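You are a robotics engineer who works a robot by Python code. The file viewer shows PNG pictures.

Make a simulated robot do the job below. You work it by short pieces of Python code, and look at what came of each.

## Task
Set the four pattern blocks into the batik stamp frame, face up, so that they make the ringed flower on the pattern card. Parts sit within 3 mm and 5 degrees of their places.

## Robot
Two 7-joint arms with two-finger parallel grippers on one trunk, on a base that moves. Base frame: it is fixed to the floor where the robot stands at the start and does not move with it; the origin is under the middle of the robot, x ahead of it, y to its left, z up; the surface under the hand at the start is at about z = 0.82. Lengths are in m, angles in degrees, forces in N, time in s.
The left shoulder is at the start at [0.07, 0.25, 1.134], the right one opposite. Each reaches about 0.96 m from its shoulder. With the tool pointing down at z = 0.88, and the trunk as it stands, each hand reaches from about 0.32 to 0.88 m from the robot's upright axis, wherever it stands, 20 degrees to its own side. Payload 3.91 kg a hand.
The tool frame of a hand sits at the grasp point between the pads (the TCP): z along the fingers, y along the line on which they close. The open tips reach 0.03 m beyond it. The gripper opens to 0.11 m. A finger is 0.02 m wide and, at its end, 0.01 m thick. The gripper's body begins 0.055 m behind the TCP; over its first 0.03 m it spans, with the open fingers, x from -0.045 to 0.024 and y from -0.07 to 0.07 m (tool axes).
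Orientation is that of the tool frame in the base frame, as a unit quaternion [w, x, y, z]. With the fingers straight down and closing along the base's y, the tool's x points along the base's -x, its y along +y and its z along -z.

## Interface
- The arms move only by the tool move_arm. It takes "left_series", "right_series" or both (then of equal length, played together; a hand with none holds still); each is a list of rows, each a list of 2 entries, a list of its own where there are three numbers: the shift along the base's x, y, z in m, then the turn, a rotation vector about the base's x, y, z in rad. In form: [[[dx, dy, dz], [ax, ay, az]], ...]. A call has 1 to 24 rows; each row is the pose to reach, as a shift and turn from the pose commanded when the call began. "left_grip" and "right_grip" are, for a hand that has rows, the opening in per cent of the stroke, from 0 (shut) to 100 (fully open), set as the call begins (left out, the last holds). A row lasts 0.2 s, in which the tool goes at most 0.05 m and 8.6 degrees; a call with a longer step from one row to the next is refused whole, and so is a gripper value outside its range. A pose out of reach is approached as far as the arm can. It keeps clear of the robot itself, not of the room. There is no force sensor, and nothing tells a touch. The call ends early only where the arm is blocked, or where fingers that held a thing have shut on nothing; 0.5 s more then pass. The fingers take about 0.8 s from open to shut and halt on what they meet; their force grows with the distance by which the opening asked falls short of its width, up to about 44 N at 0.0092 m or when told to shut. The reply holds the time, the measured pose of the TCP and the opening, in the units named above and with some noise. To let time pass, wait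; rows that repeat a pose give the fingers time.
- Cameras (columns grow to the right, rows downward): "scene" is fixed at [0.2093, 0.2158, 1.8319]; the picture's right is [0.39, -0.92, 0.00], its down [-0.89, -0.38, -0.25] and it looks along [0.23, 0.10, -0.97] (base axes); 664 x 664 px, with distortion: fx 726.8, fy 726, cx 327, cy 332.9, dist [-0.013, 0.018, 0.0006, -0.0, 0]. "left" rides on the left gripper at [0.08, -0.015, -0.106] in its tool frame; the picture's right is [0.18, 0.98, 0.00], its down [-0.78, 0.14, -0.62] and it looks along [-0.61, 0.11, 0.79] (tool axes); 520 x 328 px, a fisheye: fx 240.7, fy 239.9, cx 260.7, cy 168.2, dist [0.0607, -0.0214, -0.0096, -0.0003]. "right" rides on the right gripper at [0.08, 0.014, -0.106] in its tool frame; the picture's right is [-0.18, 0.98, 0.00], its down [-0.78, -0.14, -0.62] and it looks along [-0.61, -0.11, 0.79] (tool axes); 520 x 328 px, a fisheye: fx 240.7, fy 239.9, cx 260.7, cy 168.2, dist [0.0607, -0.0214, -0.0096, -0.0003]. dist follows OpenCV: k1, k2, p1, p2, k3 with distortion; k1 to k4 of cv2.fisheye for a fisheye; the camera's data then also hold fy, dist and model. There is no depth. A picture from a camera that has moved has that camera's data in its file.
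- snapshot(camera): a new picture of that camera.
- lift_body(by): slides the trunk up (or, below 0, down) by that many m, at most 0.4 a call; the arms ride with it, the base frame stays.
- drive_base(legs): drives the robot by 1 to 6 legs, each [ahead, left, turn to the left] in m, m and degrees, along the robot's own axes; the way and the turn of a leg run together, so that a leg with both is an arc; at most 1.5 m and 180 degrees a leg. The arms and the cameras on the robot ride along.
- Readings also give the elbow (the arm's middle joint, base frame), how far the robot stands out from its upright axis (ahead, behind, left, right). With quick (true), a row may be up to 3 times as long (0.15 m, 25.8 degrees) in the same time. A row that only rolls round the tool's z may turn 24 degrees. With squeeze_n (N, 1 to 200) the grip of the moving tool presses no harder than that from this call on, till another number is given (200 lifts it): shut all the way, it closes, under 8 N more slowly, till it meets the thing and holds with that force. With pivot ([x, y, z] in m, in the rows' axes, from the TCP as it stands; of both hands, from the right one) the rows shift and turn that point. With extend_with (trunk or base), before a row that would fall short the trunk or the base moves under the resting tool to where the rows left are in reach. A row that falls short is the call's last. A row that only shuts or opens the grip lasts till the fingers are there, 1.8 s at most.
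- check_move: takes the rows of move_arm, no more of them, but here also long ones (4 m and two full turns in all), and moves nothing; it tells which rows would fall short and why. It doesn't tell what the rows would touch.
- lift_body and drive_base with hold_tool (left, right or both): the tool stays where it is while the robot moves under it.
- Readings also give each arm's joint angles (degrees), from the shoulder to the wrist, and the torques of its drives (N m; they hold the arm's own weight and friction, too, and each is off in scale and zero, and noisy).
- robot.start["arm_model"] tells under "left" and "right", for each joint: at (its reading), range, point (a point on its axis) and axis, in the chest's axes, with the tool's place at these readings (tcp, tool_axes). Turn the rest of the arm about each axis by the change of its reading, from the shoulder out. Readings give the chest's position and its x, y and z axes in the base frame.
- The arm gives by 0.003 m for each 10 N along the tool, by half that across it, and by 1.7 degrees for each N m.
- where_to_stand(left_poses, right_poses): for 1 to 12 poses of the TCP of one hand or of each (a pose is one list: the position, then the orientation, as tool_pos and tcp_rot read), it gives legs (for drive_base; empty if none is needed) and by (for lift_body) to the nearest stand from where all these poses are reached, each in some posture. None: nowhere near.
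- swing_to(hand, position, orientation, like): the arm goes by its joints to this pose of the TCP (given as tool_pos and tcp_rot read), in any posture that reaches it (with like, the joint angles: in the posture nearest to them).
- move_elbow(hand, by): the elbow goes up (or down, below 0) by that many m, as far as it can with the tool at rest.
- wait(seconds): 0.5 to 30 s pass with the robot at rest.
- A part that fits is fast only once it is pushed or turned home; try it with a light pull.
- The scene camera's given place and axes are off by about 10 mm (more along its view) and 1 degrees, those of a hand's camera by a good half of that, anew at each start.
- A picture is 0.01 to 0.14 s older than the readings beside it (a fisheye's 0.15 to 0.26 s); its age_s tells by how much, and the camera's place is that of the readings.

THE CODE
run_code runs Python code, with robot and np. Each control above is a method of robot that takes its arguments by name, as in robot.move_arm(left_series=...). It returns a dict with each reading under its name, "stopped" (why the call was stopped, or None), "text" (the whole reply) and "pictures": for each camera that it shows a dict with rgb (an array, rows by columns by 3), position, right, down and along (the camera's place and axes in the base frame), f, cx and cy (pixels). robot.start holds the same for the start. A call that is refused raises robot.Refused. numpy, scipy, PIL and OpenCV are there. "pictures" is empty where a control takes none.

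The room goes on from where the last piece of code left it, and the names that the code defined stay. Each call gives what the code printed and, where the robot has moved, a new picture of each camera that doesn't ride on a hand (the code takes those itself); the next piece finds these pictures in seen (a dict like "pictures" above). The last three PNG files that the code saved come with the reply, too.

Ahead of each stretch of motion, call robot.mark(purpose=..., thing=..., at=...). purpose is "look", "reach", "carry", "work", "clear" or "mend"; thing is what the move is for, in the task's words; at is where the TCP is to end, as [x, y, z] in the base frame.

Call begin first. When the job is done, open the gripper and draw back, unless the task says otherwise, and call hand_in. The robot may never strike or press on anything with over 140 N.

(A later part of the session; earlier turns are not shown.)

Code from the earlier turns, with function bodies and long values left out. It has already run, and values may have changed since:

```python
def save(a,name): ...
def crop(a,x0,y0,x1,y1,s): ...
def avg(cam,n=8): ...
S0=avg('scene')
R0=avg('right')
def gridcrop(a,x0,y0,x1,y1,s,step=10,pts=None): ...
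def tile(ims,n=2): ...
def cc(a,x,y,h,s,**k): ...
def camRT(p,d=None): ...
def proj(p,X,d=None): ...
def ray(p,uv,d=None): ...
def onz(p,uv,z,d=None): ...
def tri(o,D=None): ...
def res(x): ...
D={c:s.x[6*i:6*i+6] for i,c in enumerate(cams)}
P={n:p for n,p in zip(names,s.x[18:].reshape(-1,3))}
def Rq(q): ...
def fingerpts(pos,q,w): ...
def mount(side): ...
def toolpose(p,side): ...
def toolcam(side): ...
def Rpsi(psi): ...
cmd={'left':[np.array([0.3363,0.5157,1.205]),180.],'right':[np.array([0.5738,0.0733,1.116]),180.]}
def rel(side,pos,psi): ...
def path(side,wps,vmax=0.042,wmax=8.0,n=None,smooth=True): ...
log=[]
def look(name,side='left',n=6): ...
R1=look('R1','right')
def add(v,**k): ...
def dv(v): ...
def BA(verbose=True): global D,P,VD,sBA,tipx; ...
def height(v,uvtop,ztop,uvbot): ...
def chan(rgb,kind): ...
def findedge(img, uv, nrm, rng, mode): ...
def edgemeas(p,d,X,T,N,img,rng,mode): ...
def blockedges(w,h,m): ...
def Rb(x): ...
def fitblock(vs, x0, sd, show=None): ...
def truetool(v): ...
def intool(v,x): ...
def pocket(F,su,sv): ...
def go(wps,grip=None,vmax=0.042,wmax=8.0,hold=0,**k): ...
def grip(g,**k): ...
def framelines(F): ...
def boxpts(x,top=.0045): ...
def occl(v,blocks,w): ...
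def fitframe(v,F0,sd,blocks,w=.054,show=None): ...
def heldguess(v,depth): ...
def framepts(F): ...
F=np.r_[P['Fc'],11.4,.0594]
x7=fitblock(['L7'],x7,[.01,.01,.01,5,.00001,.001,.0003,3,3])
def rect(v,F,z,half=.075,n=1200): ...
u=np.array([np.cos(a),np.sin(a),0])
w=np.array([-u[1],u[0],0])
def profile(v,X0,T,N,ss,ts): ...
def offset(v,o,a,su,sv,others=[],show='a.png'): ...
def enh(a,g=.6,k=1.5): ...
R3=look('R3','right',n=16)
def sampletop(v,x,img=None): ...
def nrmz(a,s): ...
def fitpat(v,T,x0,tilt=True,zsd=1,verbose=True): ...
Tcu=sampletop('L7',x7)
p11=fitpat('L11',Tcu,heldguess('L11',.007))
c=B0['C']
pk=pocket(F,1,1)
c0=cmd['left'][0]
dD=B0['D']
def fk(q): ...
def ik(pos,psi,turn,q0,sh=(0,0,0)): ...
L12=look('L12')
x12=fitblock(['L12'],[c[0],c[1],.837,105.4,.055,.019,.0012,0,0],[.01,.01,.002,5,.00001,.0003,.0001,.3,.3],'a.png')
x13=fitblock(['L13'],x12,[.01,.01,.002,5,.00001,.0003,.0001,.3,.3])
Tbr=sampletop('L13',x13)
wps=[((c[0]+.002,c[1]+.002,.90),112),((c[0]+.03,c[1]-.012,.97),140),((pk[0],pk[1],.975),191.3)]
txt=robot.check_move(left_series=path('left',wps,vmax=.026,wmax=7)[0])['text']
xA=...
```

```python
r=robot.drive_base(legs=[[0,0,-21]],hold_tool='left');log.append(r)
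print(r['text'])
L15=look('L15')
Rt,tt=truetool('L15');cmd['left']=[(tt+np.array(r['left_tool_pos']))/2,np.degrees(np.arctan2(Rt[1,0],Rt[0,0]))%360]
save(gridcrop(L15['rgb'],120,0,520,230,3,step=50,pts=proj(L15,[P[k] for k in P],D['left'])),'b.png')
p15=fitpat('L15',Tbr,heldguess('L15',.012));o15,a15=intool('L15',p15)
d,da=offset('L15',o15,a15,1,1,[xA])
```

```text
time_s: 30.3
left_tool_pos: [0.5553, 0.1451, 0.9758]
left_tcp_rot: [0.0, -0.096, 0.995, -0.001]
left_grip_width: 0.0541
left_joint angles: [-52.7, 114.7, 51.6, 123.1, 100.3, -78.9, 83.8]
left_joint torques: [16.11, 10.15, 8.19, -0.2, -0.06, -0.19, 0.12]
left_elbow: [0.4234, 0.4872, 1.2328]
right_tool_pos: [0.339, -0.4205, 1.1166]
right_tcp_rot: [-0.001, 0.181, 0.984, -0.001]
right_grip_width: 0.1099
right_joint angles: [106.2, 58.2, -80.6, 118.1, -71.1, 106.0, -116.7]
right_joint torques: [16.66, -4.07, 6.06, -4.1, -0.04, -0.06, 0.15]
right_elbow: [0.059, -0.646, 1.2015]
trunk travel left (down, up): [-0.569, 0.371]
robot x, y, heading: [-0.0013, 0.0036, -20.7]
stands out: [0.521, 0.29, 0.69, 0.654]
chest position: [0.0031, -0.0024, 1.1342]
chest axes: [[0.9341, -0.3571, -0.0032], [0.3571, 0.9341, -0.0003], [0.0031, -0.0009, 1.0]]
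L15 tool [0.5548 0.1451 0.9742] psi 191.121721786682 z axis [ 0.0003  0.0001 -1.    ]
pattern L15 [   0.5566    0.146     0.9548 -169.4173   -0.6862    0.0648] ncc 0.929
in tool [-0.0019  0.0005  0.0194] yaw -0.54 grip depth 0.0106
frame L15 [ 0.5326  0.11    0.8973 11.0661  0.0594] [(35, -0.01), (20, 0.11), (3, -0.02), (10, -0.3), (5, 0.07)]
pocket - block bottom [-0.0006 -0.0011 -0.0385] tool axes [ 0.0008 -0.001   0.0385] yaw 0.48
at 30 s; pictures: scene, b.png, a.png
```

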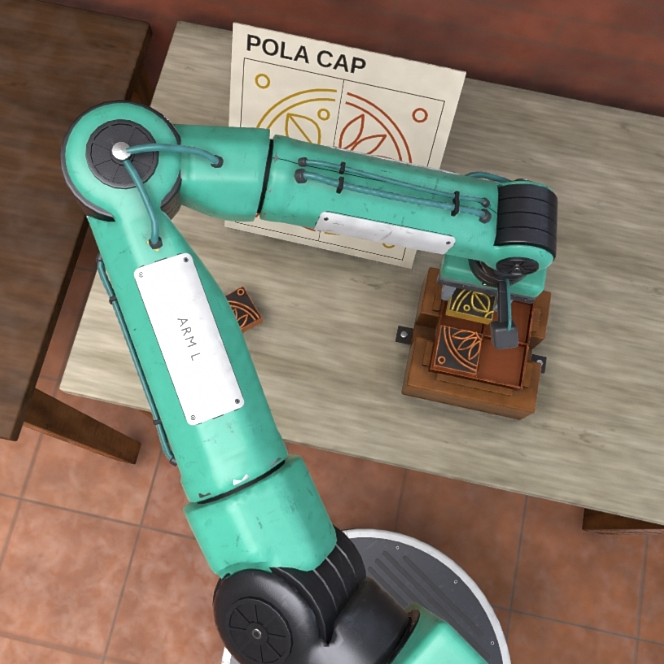

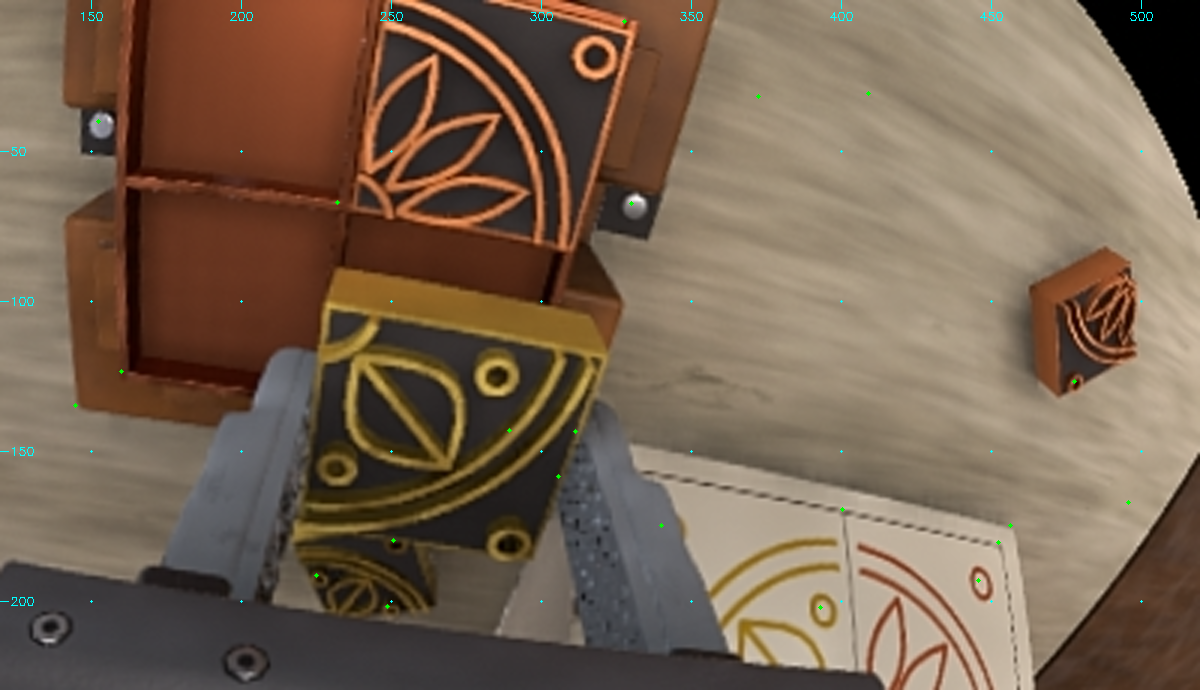

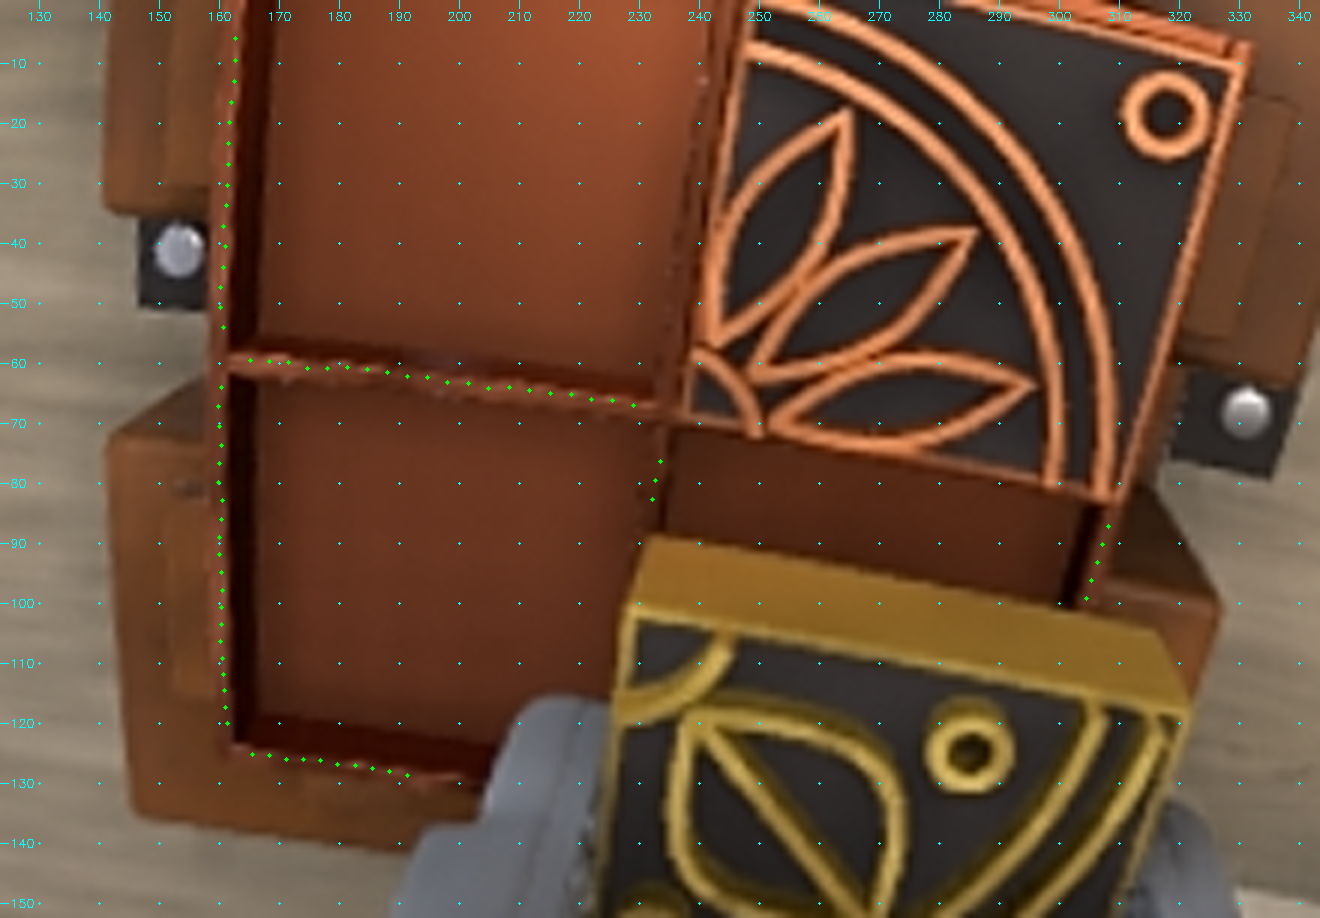

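```python
F=np.array([.5326,.1084,.8973,11.3,.0594]);xA[:3]=pocket(F,-1,1)+[0,0,.010]
r=go([(cmd['left'][0]+[-.0002,-.0011,-.0352],cmd['left'][1]+.5)],vmax=.018)
L16=look('L16')
p16=fitpat('L16',Tbr,heldguess('L16',.011));o16,a16=intool('L16',p16)
d,da=offset('L16',o16,a16,1,1,[xA])
pA=fitpat('L16',Tcu,xA); print('held - A',(p16[:3]-pA[:3])@np.array([u,w,[0,0,1]]).T)
```

```text
4 rows; t 32.2 stopped: None | cmd [array([0.5549, 0.144 , 0.9398]), np.float64(191.621721786682)] | meas [0.5533, 0.1431, 0.9402] [-0.001, -0.1, 0.995, -0.001] 0.0541 [-49.9, 118.1, 41.7, 123.4, 98.8, -70.7, 84.8] [16.64, 10.44, 8.14, -0.33, -0.06, -0.25, 0.15] [0.43, 0.4764, 1.2473]
L16 tool [0.5542 0.1429 0.9396] psi 191.66023291429588 z axis [-0.0016 -0.0007 -1.    ]
pattern L16 [   0.5559    0.1438    0.9201 -168.7297   -0.6412   -0.1368] ncc 0.936
in tool [-0.0019  0.0005  0.0194] yaw -0.39 grip depth 0.0106
frame L16 [ 0.5329  0.1096  0.8982 11.2603  0.0594] [(35, -0.01), (20, 0.1), (9, -0.34)]
pocket - block bottom [ 0.0004  0.0007 -0.003 ] tool axes [-0.0005  0.0006  0.003 ] yaw -0.01
pattern L16 [  0.4979   0.1336   0.9079 101.7406  -1.1812   0.6375] ncc 0.811
held - A [ 0.0589 -0.0013  0.0122]
at 32 s; pictures: scene, a.png
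```

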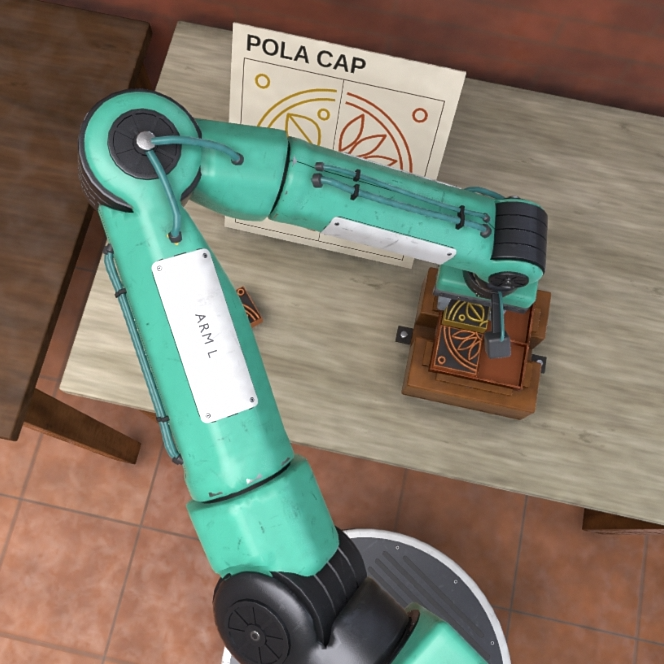

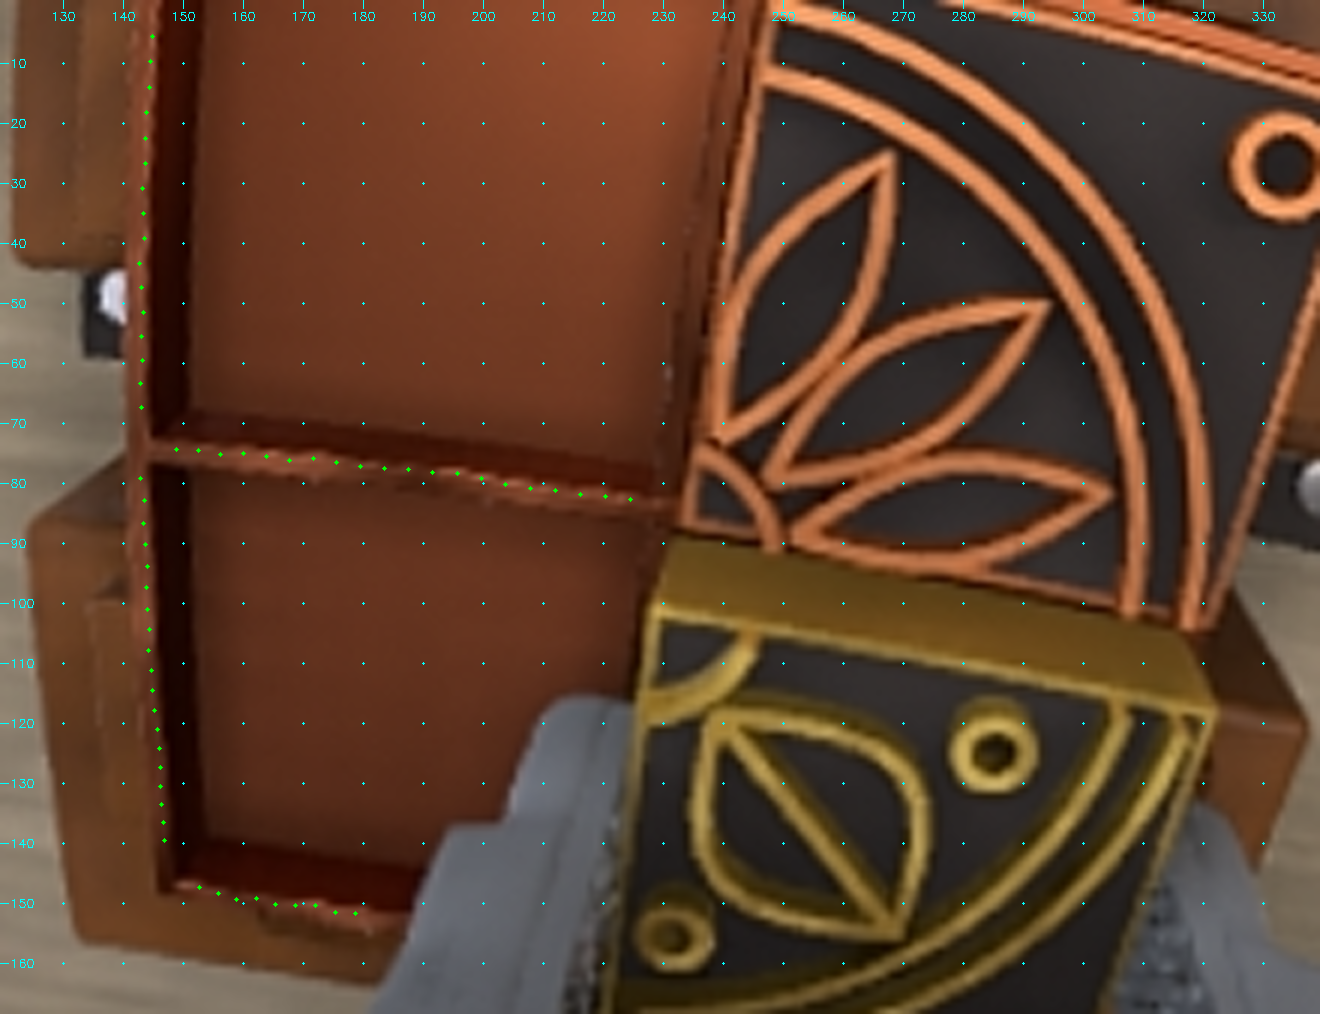

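```python
r=go([(cmd['left'][0]+[.00045,.0007,-.0025],cmd['left'][1]),(cmd['left'][0]+[.00045,.0007,-.0082],cmd['left'][1])],vmax=.008)
L17=look('L17')
p17=fitpat('L17',Tbr,heldguess('L17',.011));o17,a17=intool('L17',p17)
d,da=offset('L17',o17,a17,1,1,[xA])
pA=fitpat('L17',Tcu,xA); print('held - A',(p17[:3]-pA[:3])@np.array([u,w,[0,0,1]]).T)
```

```text
3 rows; t 33.1 stopped: None | cmd [array([0.5553, 0.1447, 0.9316]), np.float64(191.621721786682)] | meas [0.5553, 0.1437, 0.9316] [-0.001, -0.1, 0.995, -0.001] 0.0541 [-50.7, 118.2, 41.2, 123.4, 98.0, -69.8, 85.0] [15.21, 10.39, 7.25, 0.02, -0.1, 0.03, 0.16] [0.4318, 0.4709, 1.2476]
L17 tool [0.554  0.1433 0.9316] psi 191.63509628433457 z axis [-0.0008 -0.0025 -1.    ]
pattern L17 [   0.5556    0.1441    0.9123 -168.7993   -0.5627    0.0536] ncc 0.935
in tool [-0.0018  0.0005  0.0193] yaw -0.43 grip depth 0.0107
frame L17 [ 0.5322  0.1095  0.8973 11.1915  0.0594] [(6, -0.04), (35, -0.0), (20, 0.12), (8, -0.28)]
pocket - block bottom [-0.      0.0003  0.004 ] tool axes [-0.      0.0003 -0.004 ] yaw -0.01
pattern L17 [  0.4975   0.1334   0.9062 101.6017  -1.2667  -0.0297] ncc 0.812
held - A [ 0.0591 -0.0008  0.0061]
at 33 s; pictures: scene, a.png
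```

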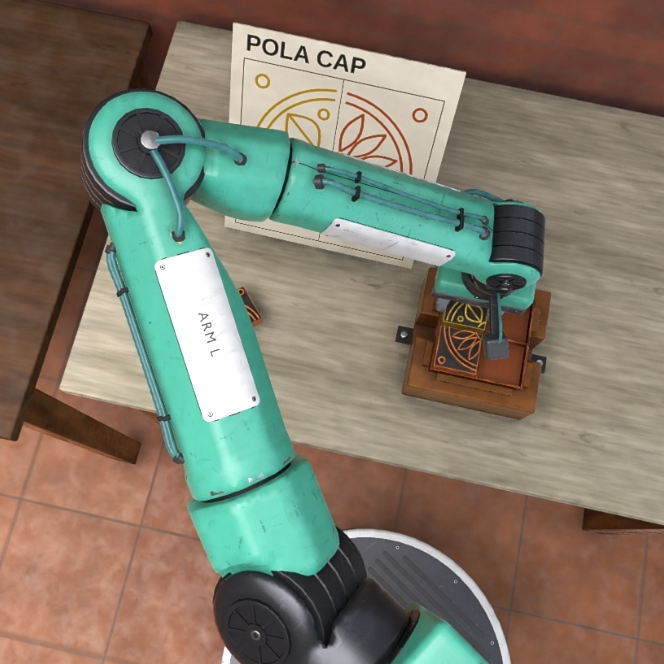

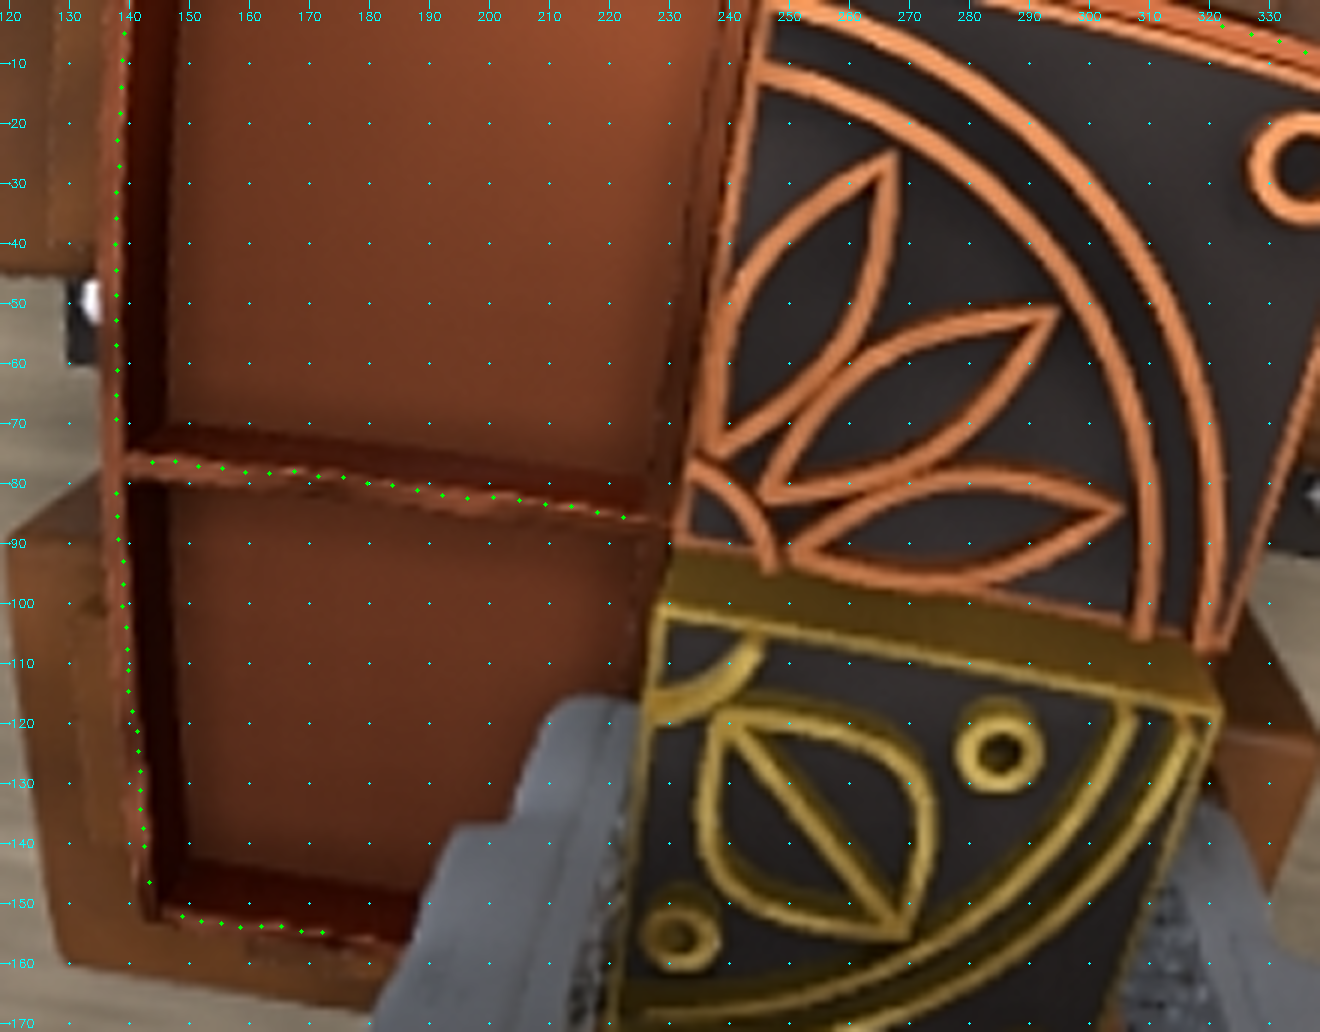

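```python
robot.mark(purpose='clear',thing='brass pattern block in the far-left pocket',at=cmd['left'][0].tolist())
grip(60)
L18=look('L18')
xC=fitpat('L18',Tbr,heldguess('L18',.006));pA=fitpat('L18',Tcu,xA)
F18=fitframe('L18',F,[.01,.01,.0007,5,.00001],[xC,pA],w=.066,show='a.png')
UW=np.array([u,w,[0,0,1]]).T
print('C - pocket',(xC[:3]-pocket(F18,1,1))@UW,'A - pocket',(pA[:3]-pocket(F18,-1,1))@UW)
K=np.array([P[k] for k in['kBR','kBL','kTR','kC','kTL','kfB']]);k0=K.mean(0);nn=np.linalg.svd(K-k0)[2][2]
t,v=ray(S0,[(411.3,268.3),(224.3,226),(465.5,71.5)],D['scene']);cc_=t+v*(((k0-t)@nn)/(v@nn))[:,None];print(cc_)
g=np.linspace(0,1,120);card=(cc_[0]+g[:,None,None]*(cc_[1]-cc_[0])+g[None,:,None]*(cc_[2]-cc_[0])).reshape(-1,3)
from scipy.spatial import cKDTree
ct=cKDTree(card)
def box(x,y,z): return np.array(np.meshgrid(np.linspace(*x,7),np.linspace(*y,9),np.linspace(*z,7))).reshape(3,-1).T
hand=np.vstack([box((-.034,.024),(-.057,.057),(-.062,-.055)),box((-.025,.024),(-.057,.057),(-.11,-.055)),box((-.048,0),(-.03,.03),(-.11,-.055)),box((.062,.098),(-.033,.004),(-.13,-.095)),box((-.012,.012),(-.054,.054),(-.055,.03))])
def clearance(out,q,turn=-20.9):
    for o in out:
        q,e,el=ik(o[:3],o[3],turn,q); wr=o[:3]+[0,0,.19]
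        print(o.round(3),'hand',ct.query(o[:3]+hand@Rpsi(o[3]).T)[0].min().round(3),'wrist axis',ct.query(np.linspace(o[:3]+[0,0,.11],wr,9))[0].min().round(3),'forearm axis',ct.query(np.linspace(wr,el,40))[0].min().round(3))
c0=cmd['left'][0]
wps=[((c0[0]+.002,c0[1],.966),189),((.62,.135,.99),95),((.69,.15,.975),42),((dD[0],dD[1]-.002,.905),35)]
rows,out=path('left',wps,vmax=.03,wmax=8.4);print(len(rows))
clearance(out,np.array(log[-1]['left_joint angles']));clearance([np.r_[dD[:2],.856,35]],np.array([-59,138,25,92,119,-50,-99.]))
```

```text
grip t 33.7 None 0.0662 [0.5541, 0.1427, 0.9319] [15.69, 9.21, 7.36, 0.16, -0.11, -0.13, 0.08]
L18 tool [0.5543 0.1437 0.9309] psi 191.6206002414158 z axis [-0.0009  0.0007 -1.    ]
pattern L18 [   0.556     0.1454    0.9059 -168.4147   -0.851    -0.0679] ncc 0.927
pattern L18 [  0.4977   0.1351   0.9062 101.6383  -1.4472   0.1205] ncc 0.81
frame L18 [ 0.5335  0.1087  0.8946 12.0167  0.0594] [(5, 0.1), (25, -0.64), (20, 0.06), (22, 0.48), (6, -0.84)]
C - pocket [-0.      0.0015  0.0114] A - pocket [0.0002 0.0036 0.0116]
[[0.6095 0.2301 0.8206]
 [0.5582 0.5065 0.8207]
 [0.7579 0.2599 1.0827]]
23
[  0.556   0.145   0.944 191.02 ] hand 0.098 wrist axis 0.191 forearm axis 0.229
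[  0.558   0.145   0.967 188.629] hand 0.106 wrist axis 0.201 forearm axis 0.238
[  0.563   0.144   0.975 180.236] hand 0.1 wrist axis 0.201 forearm axis 0.238
[  0.568   0.143   0.979 171.844] hand 0.094 wrist axis 0.2 forearm axis 0.237
[  0.573   0.142   0.982 163.451] hand 0.089 wrist axis 0.198 forearm axis 0.236
[  0.578   0.141   0.984 155.058] hand 0.086 wrist axis 0.197 forearm axis 0.234
[  0.583   0.139   0.986 146.665] hand 0.085 wrist axis 0.195 forearm axis 0.231
[  0.588   0.138   0.987 138.272] hand 0.083 wrist axis 0.192 forearm axis 0.229
[  0.594   0.137   0.988 129.879] hand 0.081 wrist axis 0.19 forearm axis 0.226
[  0.599   0.137   0.989 121.487] hand 0.08 wrist axis 0.187 forearm axis 0.223
[  0.605   0.136   0.99  113.094] hand 0.083 wrist axis 0.184 forearm axis 0.219
[  0.612   0.135   0.99  104.701] hand 0.087 wrist axis 0.18 forearm axis 0.215
[ 0.619  0.135  0.99  96.308] hand 0.093 wrist axis 0.176 forearm axis 0.211
[ 0.627  0.135  0.99  87.915] hand 0.1 wrist axis 0.171 forearm axis 0.205
[ 0.636  0.136  0.989 79.522] hand 0.09 wrist axis 0.164 forearm axis 0.198
[ 0.647  0.138  0.988 71.13 ] hand 0.071 wrist axis 0.157 forearm axis 0.191
[ 0.658  0.14   0.986 62.737] hand 0.054 wrist axis 0.149 forearm axis 0.182
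[ 0.669  0.143  0.983 54.344] hand 0.043 wrist axis 0.14 forearm axis 0.172
[ 0.683  0.147  0.979 45.951] hand 0.028 wrist axis 0.129 forearm axis 0.161
[ 0.696  0.154  0.962 39.   ] hand 0.017 wrist axis 0.112 forearm axis 0.14
[ 0.702  0.161  0.934 36.436] hand 0.018 wrist axis 0.097 forearm axis 0.12
[ 0.706  0.166  0.915 35.385] hand 0.021 wrist axis 0.088 forearm axis 0.108
[ 0.707  0.168  0.905 35.   ] hand 0.018 wrist axis 0.084 forearm axis 0.103
[ 0.707  0.17   0.856 35.   ] hand 0.016 wrist axis 0.078 forearm axis 0.085
at 34 s; pictures: scene, a.png
```

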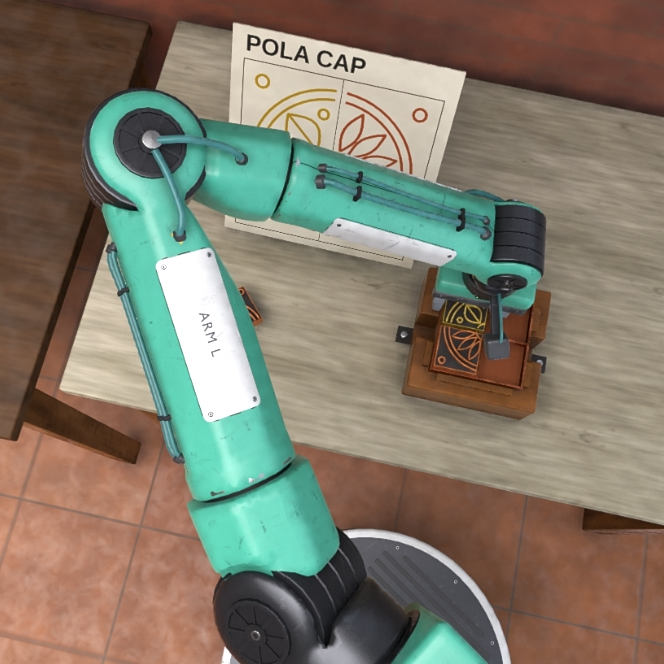

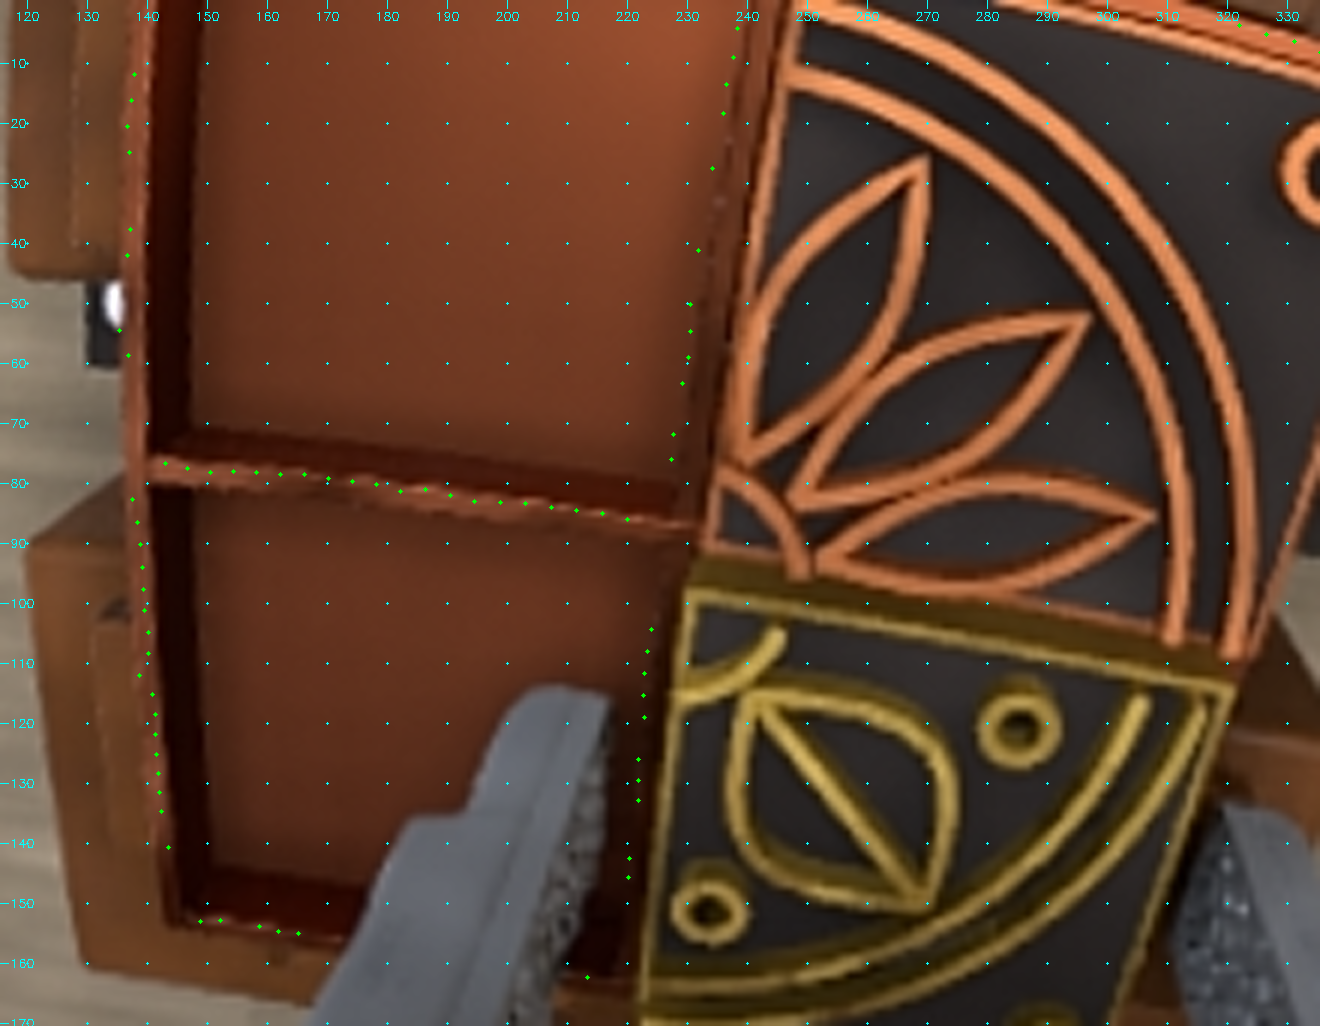

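```python
wps=[((c0[0]+.001,c0[1],.966),190),((.62,.132,.99),95),((.688,.142,.972),40),((dD[0],dD[1]-.003,.905),35)]
rows,out=path('left',wps,vmax=.03,wmax=8.4)
txt=robot.check_move(left_series=rows[:23]+[rel('left',(*dD[:2],.853),35)])['text'];print(len(rows),txt)
if 'every row' in txt:
    robot.mark(purpose='reach',thing='brass pattern block (far)',at=[dD[0],dD[1],.856])
    r=go(wps,grip=66,vmax=.03,wmax=8.4)
    L19=look('L19')
    x19=fitblock(['L19'],[dD[0],dD[1],.837,35,.055,.019,.0012,0,0],[.01,.01,.001,5,.00001,.0003,.0001,.3,.3],'a.png');intool('L19',x19)
    save(gridcrop(enh(L19['rgb']),0,0,520,328,2,step=50,pts=proj(L19,cc_[0]+np.outer(np.linspace(0,.6,10),cc_[2]-cc_[0]),D['left'])),'b.png')
```

```text
24 every row is in reach
24 rows; t 39.1 stopped: None | cmd [array([0.7071, 0.1668, 0.905 ]), np.float64(35.0)] | meas [0.7051, 0.1646, 0.9056] [0.001, 0.954, 0.301, 0.0] 0.0723 [-57.6, 128.8, 36.9, 95.0, 109.5, -62.9, -94.2] [21.93, 9.05, 7.61, -1.4, -0.2, -0.14, 0.16] [0.4754, 0.4125, 1.2568]
L19 tool [0.7056 0.1643 0.9049] psi 35.14430114249966 z axis [-0.0006 -0.     -1.    ]
block ['L19'] [ 0.7055  0.1696  0.8368 35.0039  0.055   0.019   0.0012 -0.368   0.    ] med 0.34 114
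in tool [ 0.003  -0.0045  0.0681] yaw -0.14 grip depth -0.0381
at 39 s; pictures: scene, a.png, b.png
```

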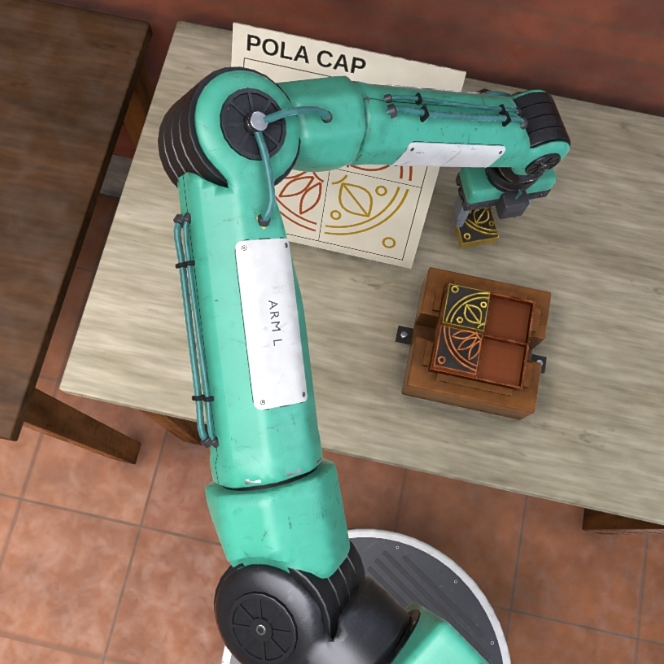

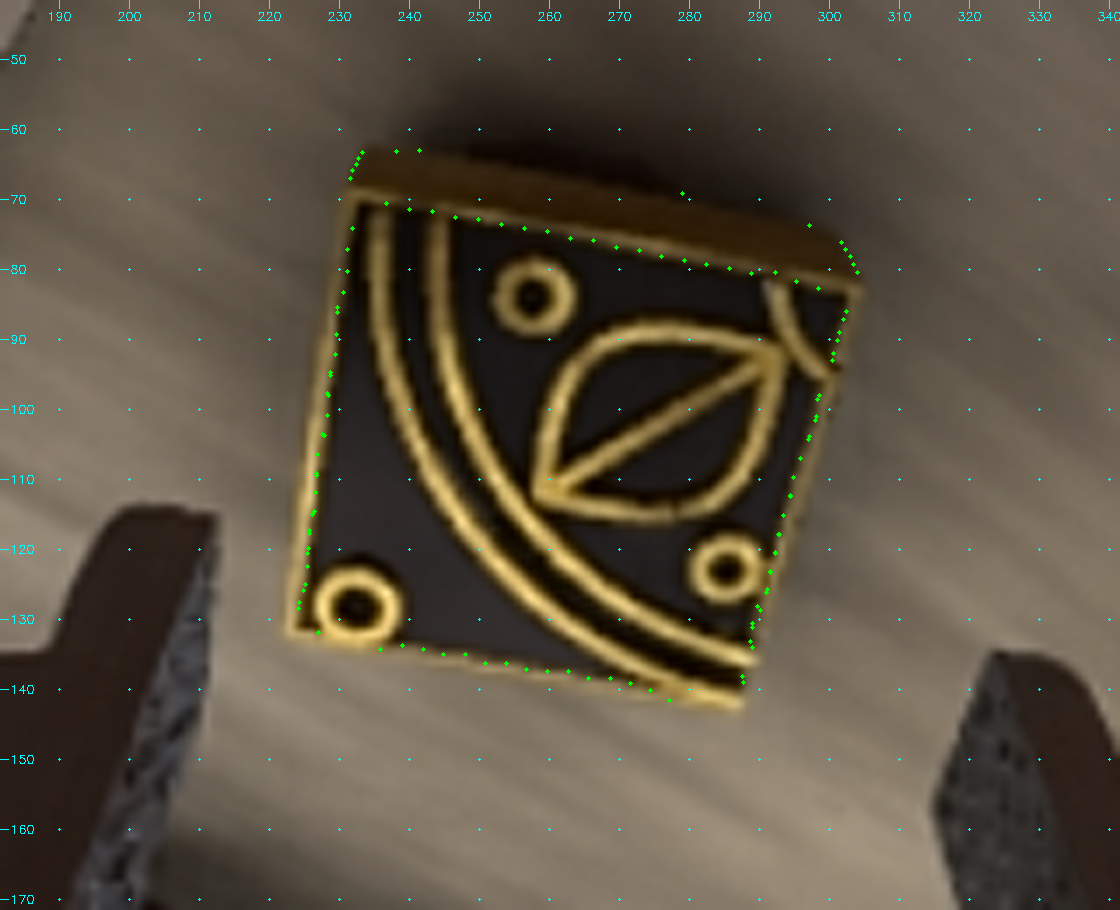

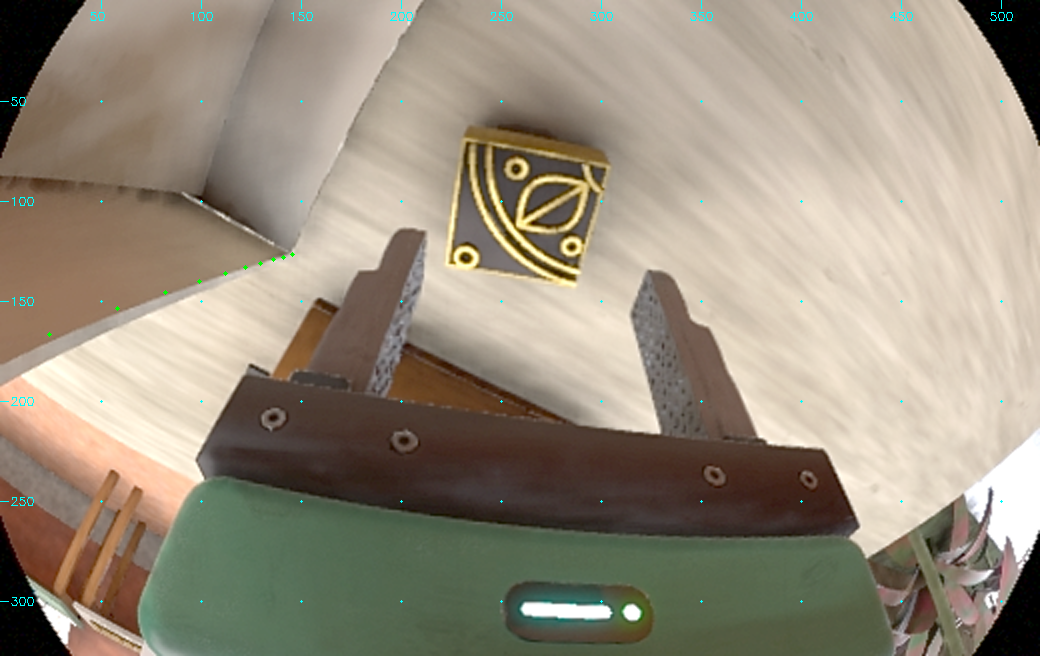

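```python
p19=fitpat('L19',Tbr,x19+np.r_[0,0,0,-90,np.zeros(5)],tilt=False,zsd=.001)
Rt,tt=truetool('L19');sh=(p19[:3]+x19[:3])/2-tt;print(sh)
c0=cmd['left'][0]
r=go([(c0+[sh[0],sh[1]-.0005,-.025],35),(c0+[sh[0],sh[1]-.0005,-.0488],35)],vmax=.025)
L20=look('L20')
x20=fitblock(['L20'],x19,[.01,.01,.002,5,.00001,.0003,.0001,.3,.3],'a.png');intool('L20',x20)
p20=fitpat('L20',Tbr,p19);intool('L20',p20)
```

```text
pattern L19 [  0.7049   0.1683   0.8355 -55.6374] ncc 0.837
[-0.0004  0.0047 -0.0688]
4 rows; t 40.4 stopped: None | cmd [array([0.7067, 0.171 , 0.8562]), np.float64(35.0)] | meas [0.7063, 0.1711, 0.8551] [0.001, 0.954, 0.301, 0.0] 0.0723 [-60.8, 130.8, 32.5, 94.0, 109.7, -55.8, -94.9] [21.25, 8.15, 6.99, -1.71, -0.15, -0.06, 0.17] [0.4886, 0.3971, 1.2533]
L20 tool [0.7047 0.1708 0.8561] psi 35.15685777326814 z axis [-0.0003 -0.002  -1.    ]
block ['L20'] [ 0.7047  0.1698  0.8374 34.7609  0.055   0.019   0.0011 -0.62   -0.052 ] med 0.21 103
in tool [-0.0005  0.0008  0.0188] yaw -0.4 grip depth 0.0112
pattern L20 [  0.7036   0.1679   0.8354 -55.8751   0.4253  -1.4635] ncc 0.807
in tool [-0.0025  0.0017  0.0207] yaw -91.03 grip depth 0.0093
at 40 s; pictures: scene, a.png
```

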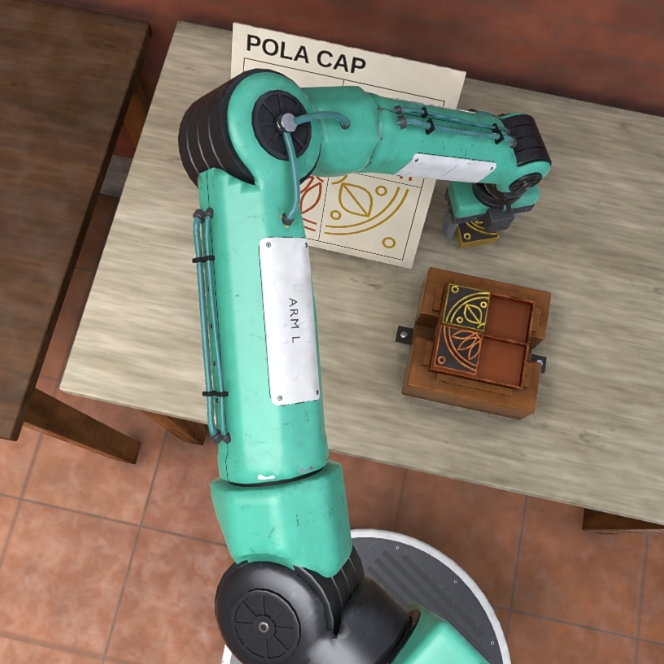

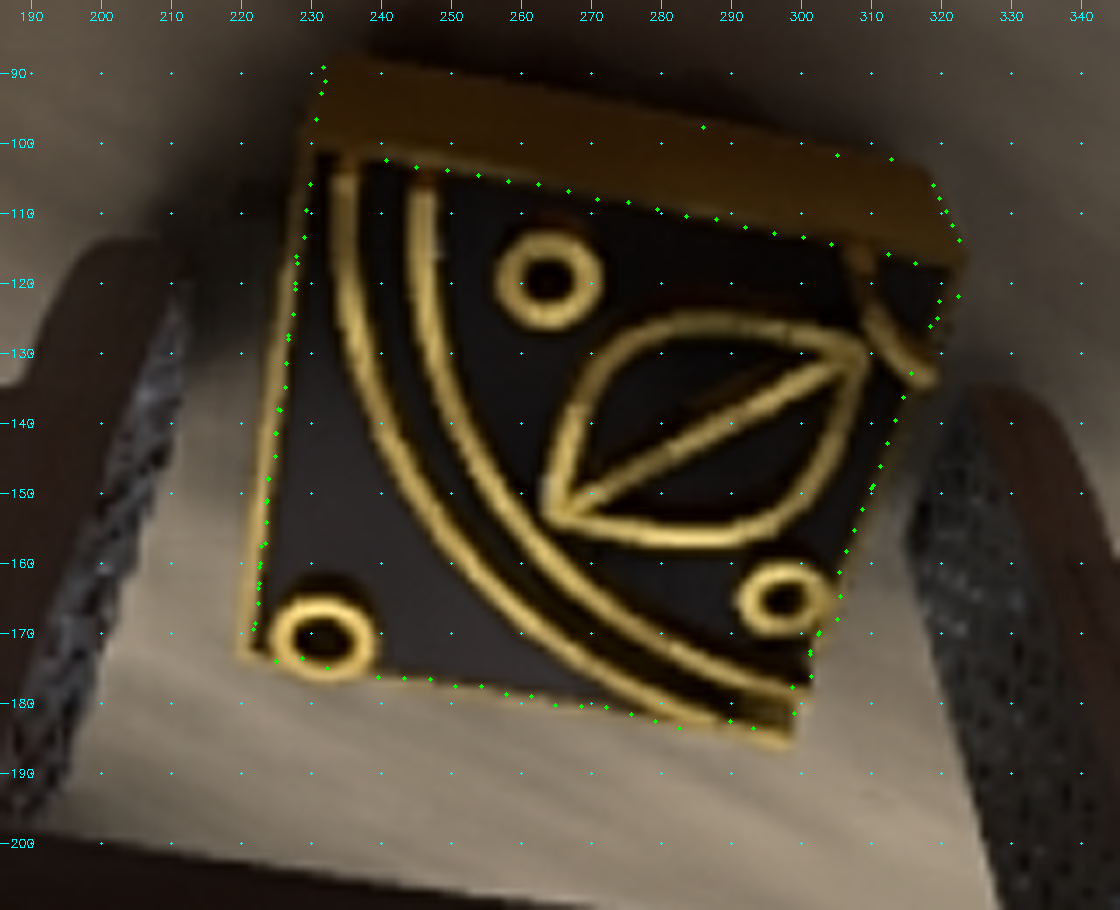

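```python
RH=.0032
Tcu=sampletop('L7',x7);Tbr=sampletop('L13',x13)
grip(0)
L21=look('L21')
x21=fitblock(['L21'],x20,[.01,.01,.002,5,.00001,.0003,.0001,.3,.3]);intool('L21',x21)
intool('L21',fitpat('L21',Tbr,p20))
Tbr2=sampletop('L21',x21)
pn=pocket(F,-1,-1)
wps=[((.704,.164,.912),36),((.645,.118,.968),56),((pn[0]+.001,pn[1]+.001,.962),101.6)]
txt=robot.check_move(left_series=path('left',wps,vmax=.028,wmax=7)[0]+[rel('left',(*pn[:2],.928),101.6)])['text'];print(txt)
if 'every row' in txt:
    robot.mark(purpose='carry',thing='brass pattern block to the near-right pocket of the stamp frame',at=[pn[0],pn[1],.931])
    r=go(wps,vmax=.028,wmax=7)
    L22=look('L22')
    p22=fitpat('L22',Tbr2,heldguess('L22',.011));o22,a22=intool('L22',p22)
    xC[:3]=pocket(F,1,1)+[0,0,.0095];xA[:3]=pocket(F,-1,1)+[0,0,.0095];xC[7:]=0
    d,da=offset('L22',o22,a22,-1,-1,[xA,xC])
    pA=fitpat('L22',Tcu,xA,tilt=False);pC=fitpat('L22',Tbr,xC,tilt=False); print('held - A',(p22[:3]-pA[:3])@UW,'held - C',(p22[:3]-pC[:3])@UW)
```

```text
grip t 41.7 None 0.054 [0.7062, 0.1711, 0.8547] [22.02, 7.55, 6.71, -1.24, -0.11, -0.29, 0.11]
L21 tool [0.7045 0.1707 0.8557] psi 35.157162649679286 z axis [-0.0019 -0.0023 -1.    ]
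block ['L21'] [ 0.7047  0.1702  0.8371 34.9087  0.055   0.019   0.001  -0.8423 -0.1053] med 0.2 94
in tool [-0.0001  0.0005  0.0187] yaw -0.25 grip depth 0.0113
pattern L21 [  0.7037   0.1673   0.8353 -55.7814   0.3788  -1.6142] ncc 0.817
in tool [-0.0026  0.0023  0.0205] yaw -90.94 grip depth 0.0095
every row is in reach
14 rows; t 45.0 stopped: None | cmd [array([0.5103, 0.0745, 0.962 ]), np.float64(101.6)] | meas [0.5095, 0.0742, 0.9635] [-0.002, 0.634, 0.773, 0.001] 0.054 [-42.3, 134.9, 35.8, 127.7, 107.9, -59.5, 4.4] [16.85, 7.27, 6.03, -1.24, -0.19, -0.09, 0.06] [0.4469, 0.3902, 1.3397]
L22 tool [0.5082 0.073  0.9628] psi 101.36579034156199 z axis [-0.0013  0.0056 -1.    ]
pattern L22 [  0.5087   0.0731   0.9442 101.2575  -1.241   -0.4638] ncc 0.949
in tool [-0.0001  0.0005  0.0186] yaw -0.11 grip depth 0.0114
frame L22 [ 0.5314  0.107   0.898  11.4554  0.0594] [(19, 0.03), (2, 0.0), (2, 0.27), (20, -0.1)]
pocket - block bottom [-0.0004 -0.0012 -0.0273] tool axes [-0.0013 -0.0007  0.0272] yaw 0.2
pattern L22 [  0.4964   0.1315   0.9073 101.5354] ncc 0.833
pattern L22 [   0.5552    0.1411    0.9059 -168.7186] ncc 0.876
held - A [ 0.0007 -0.0596  0.037 ] held - C [-0.0589 -0.0576  0.0384]
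at 45 s; pictures: scene, a.png
```

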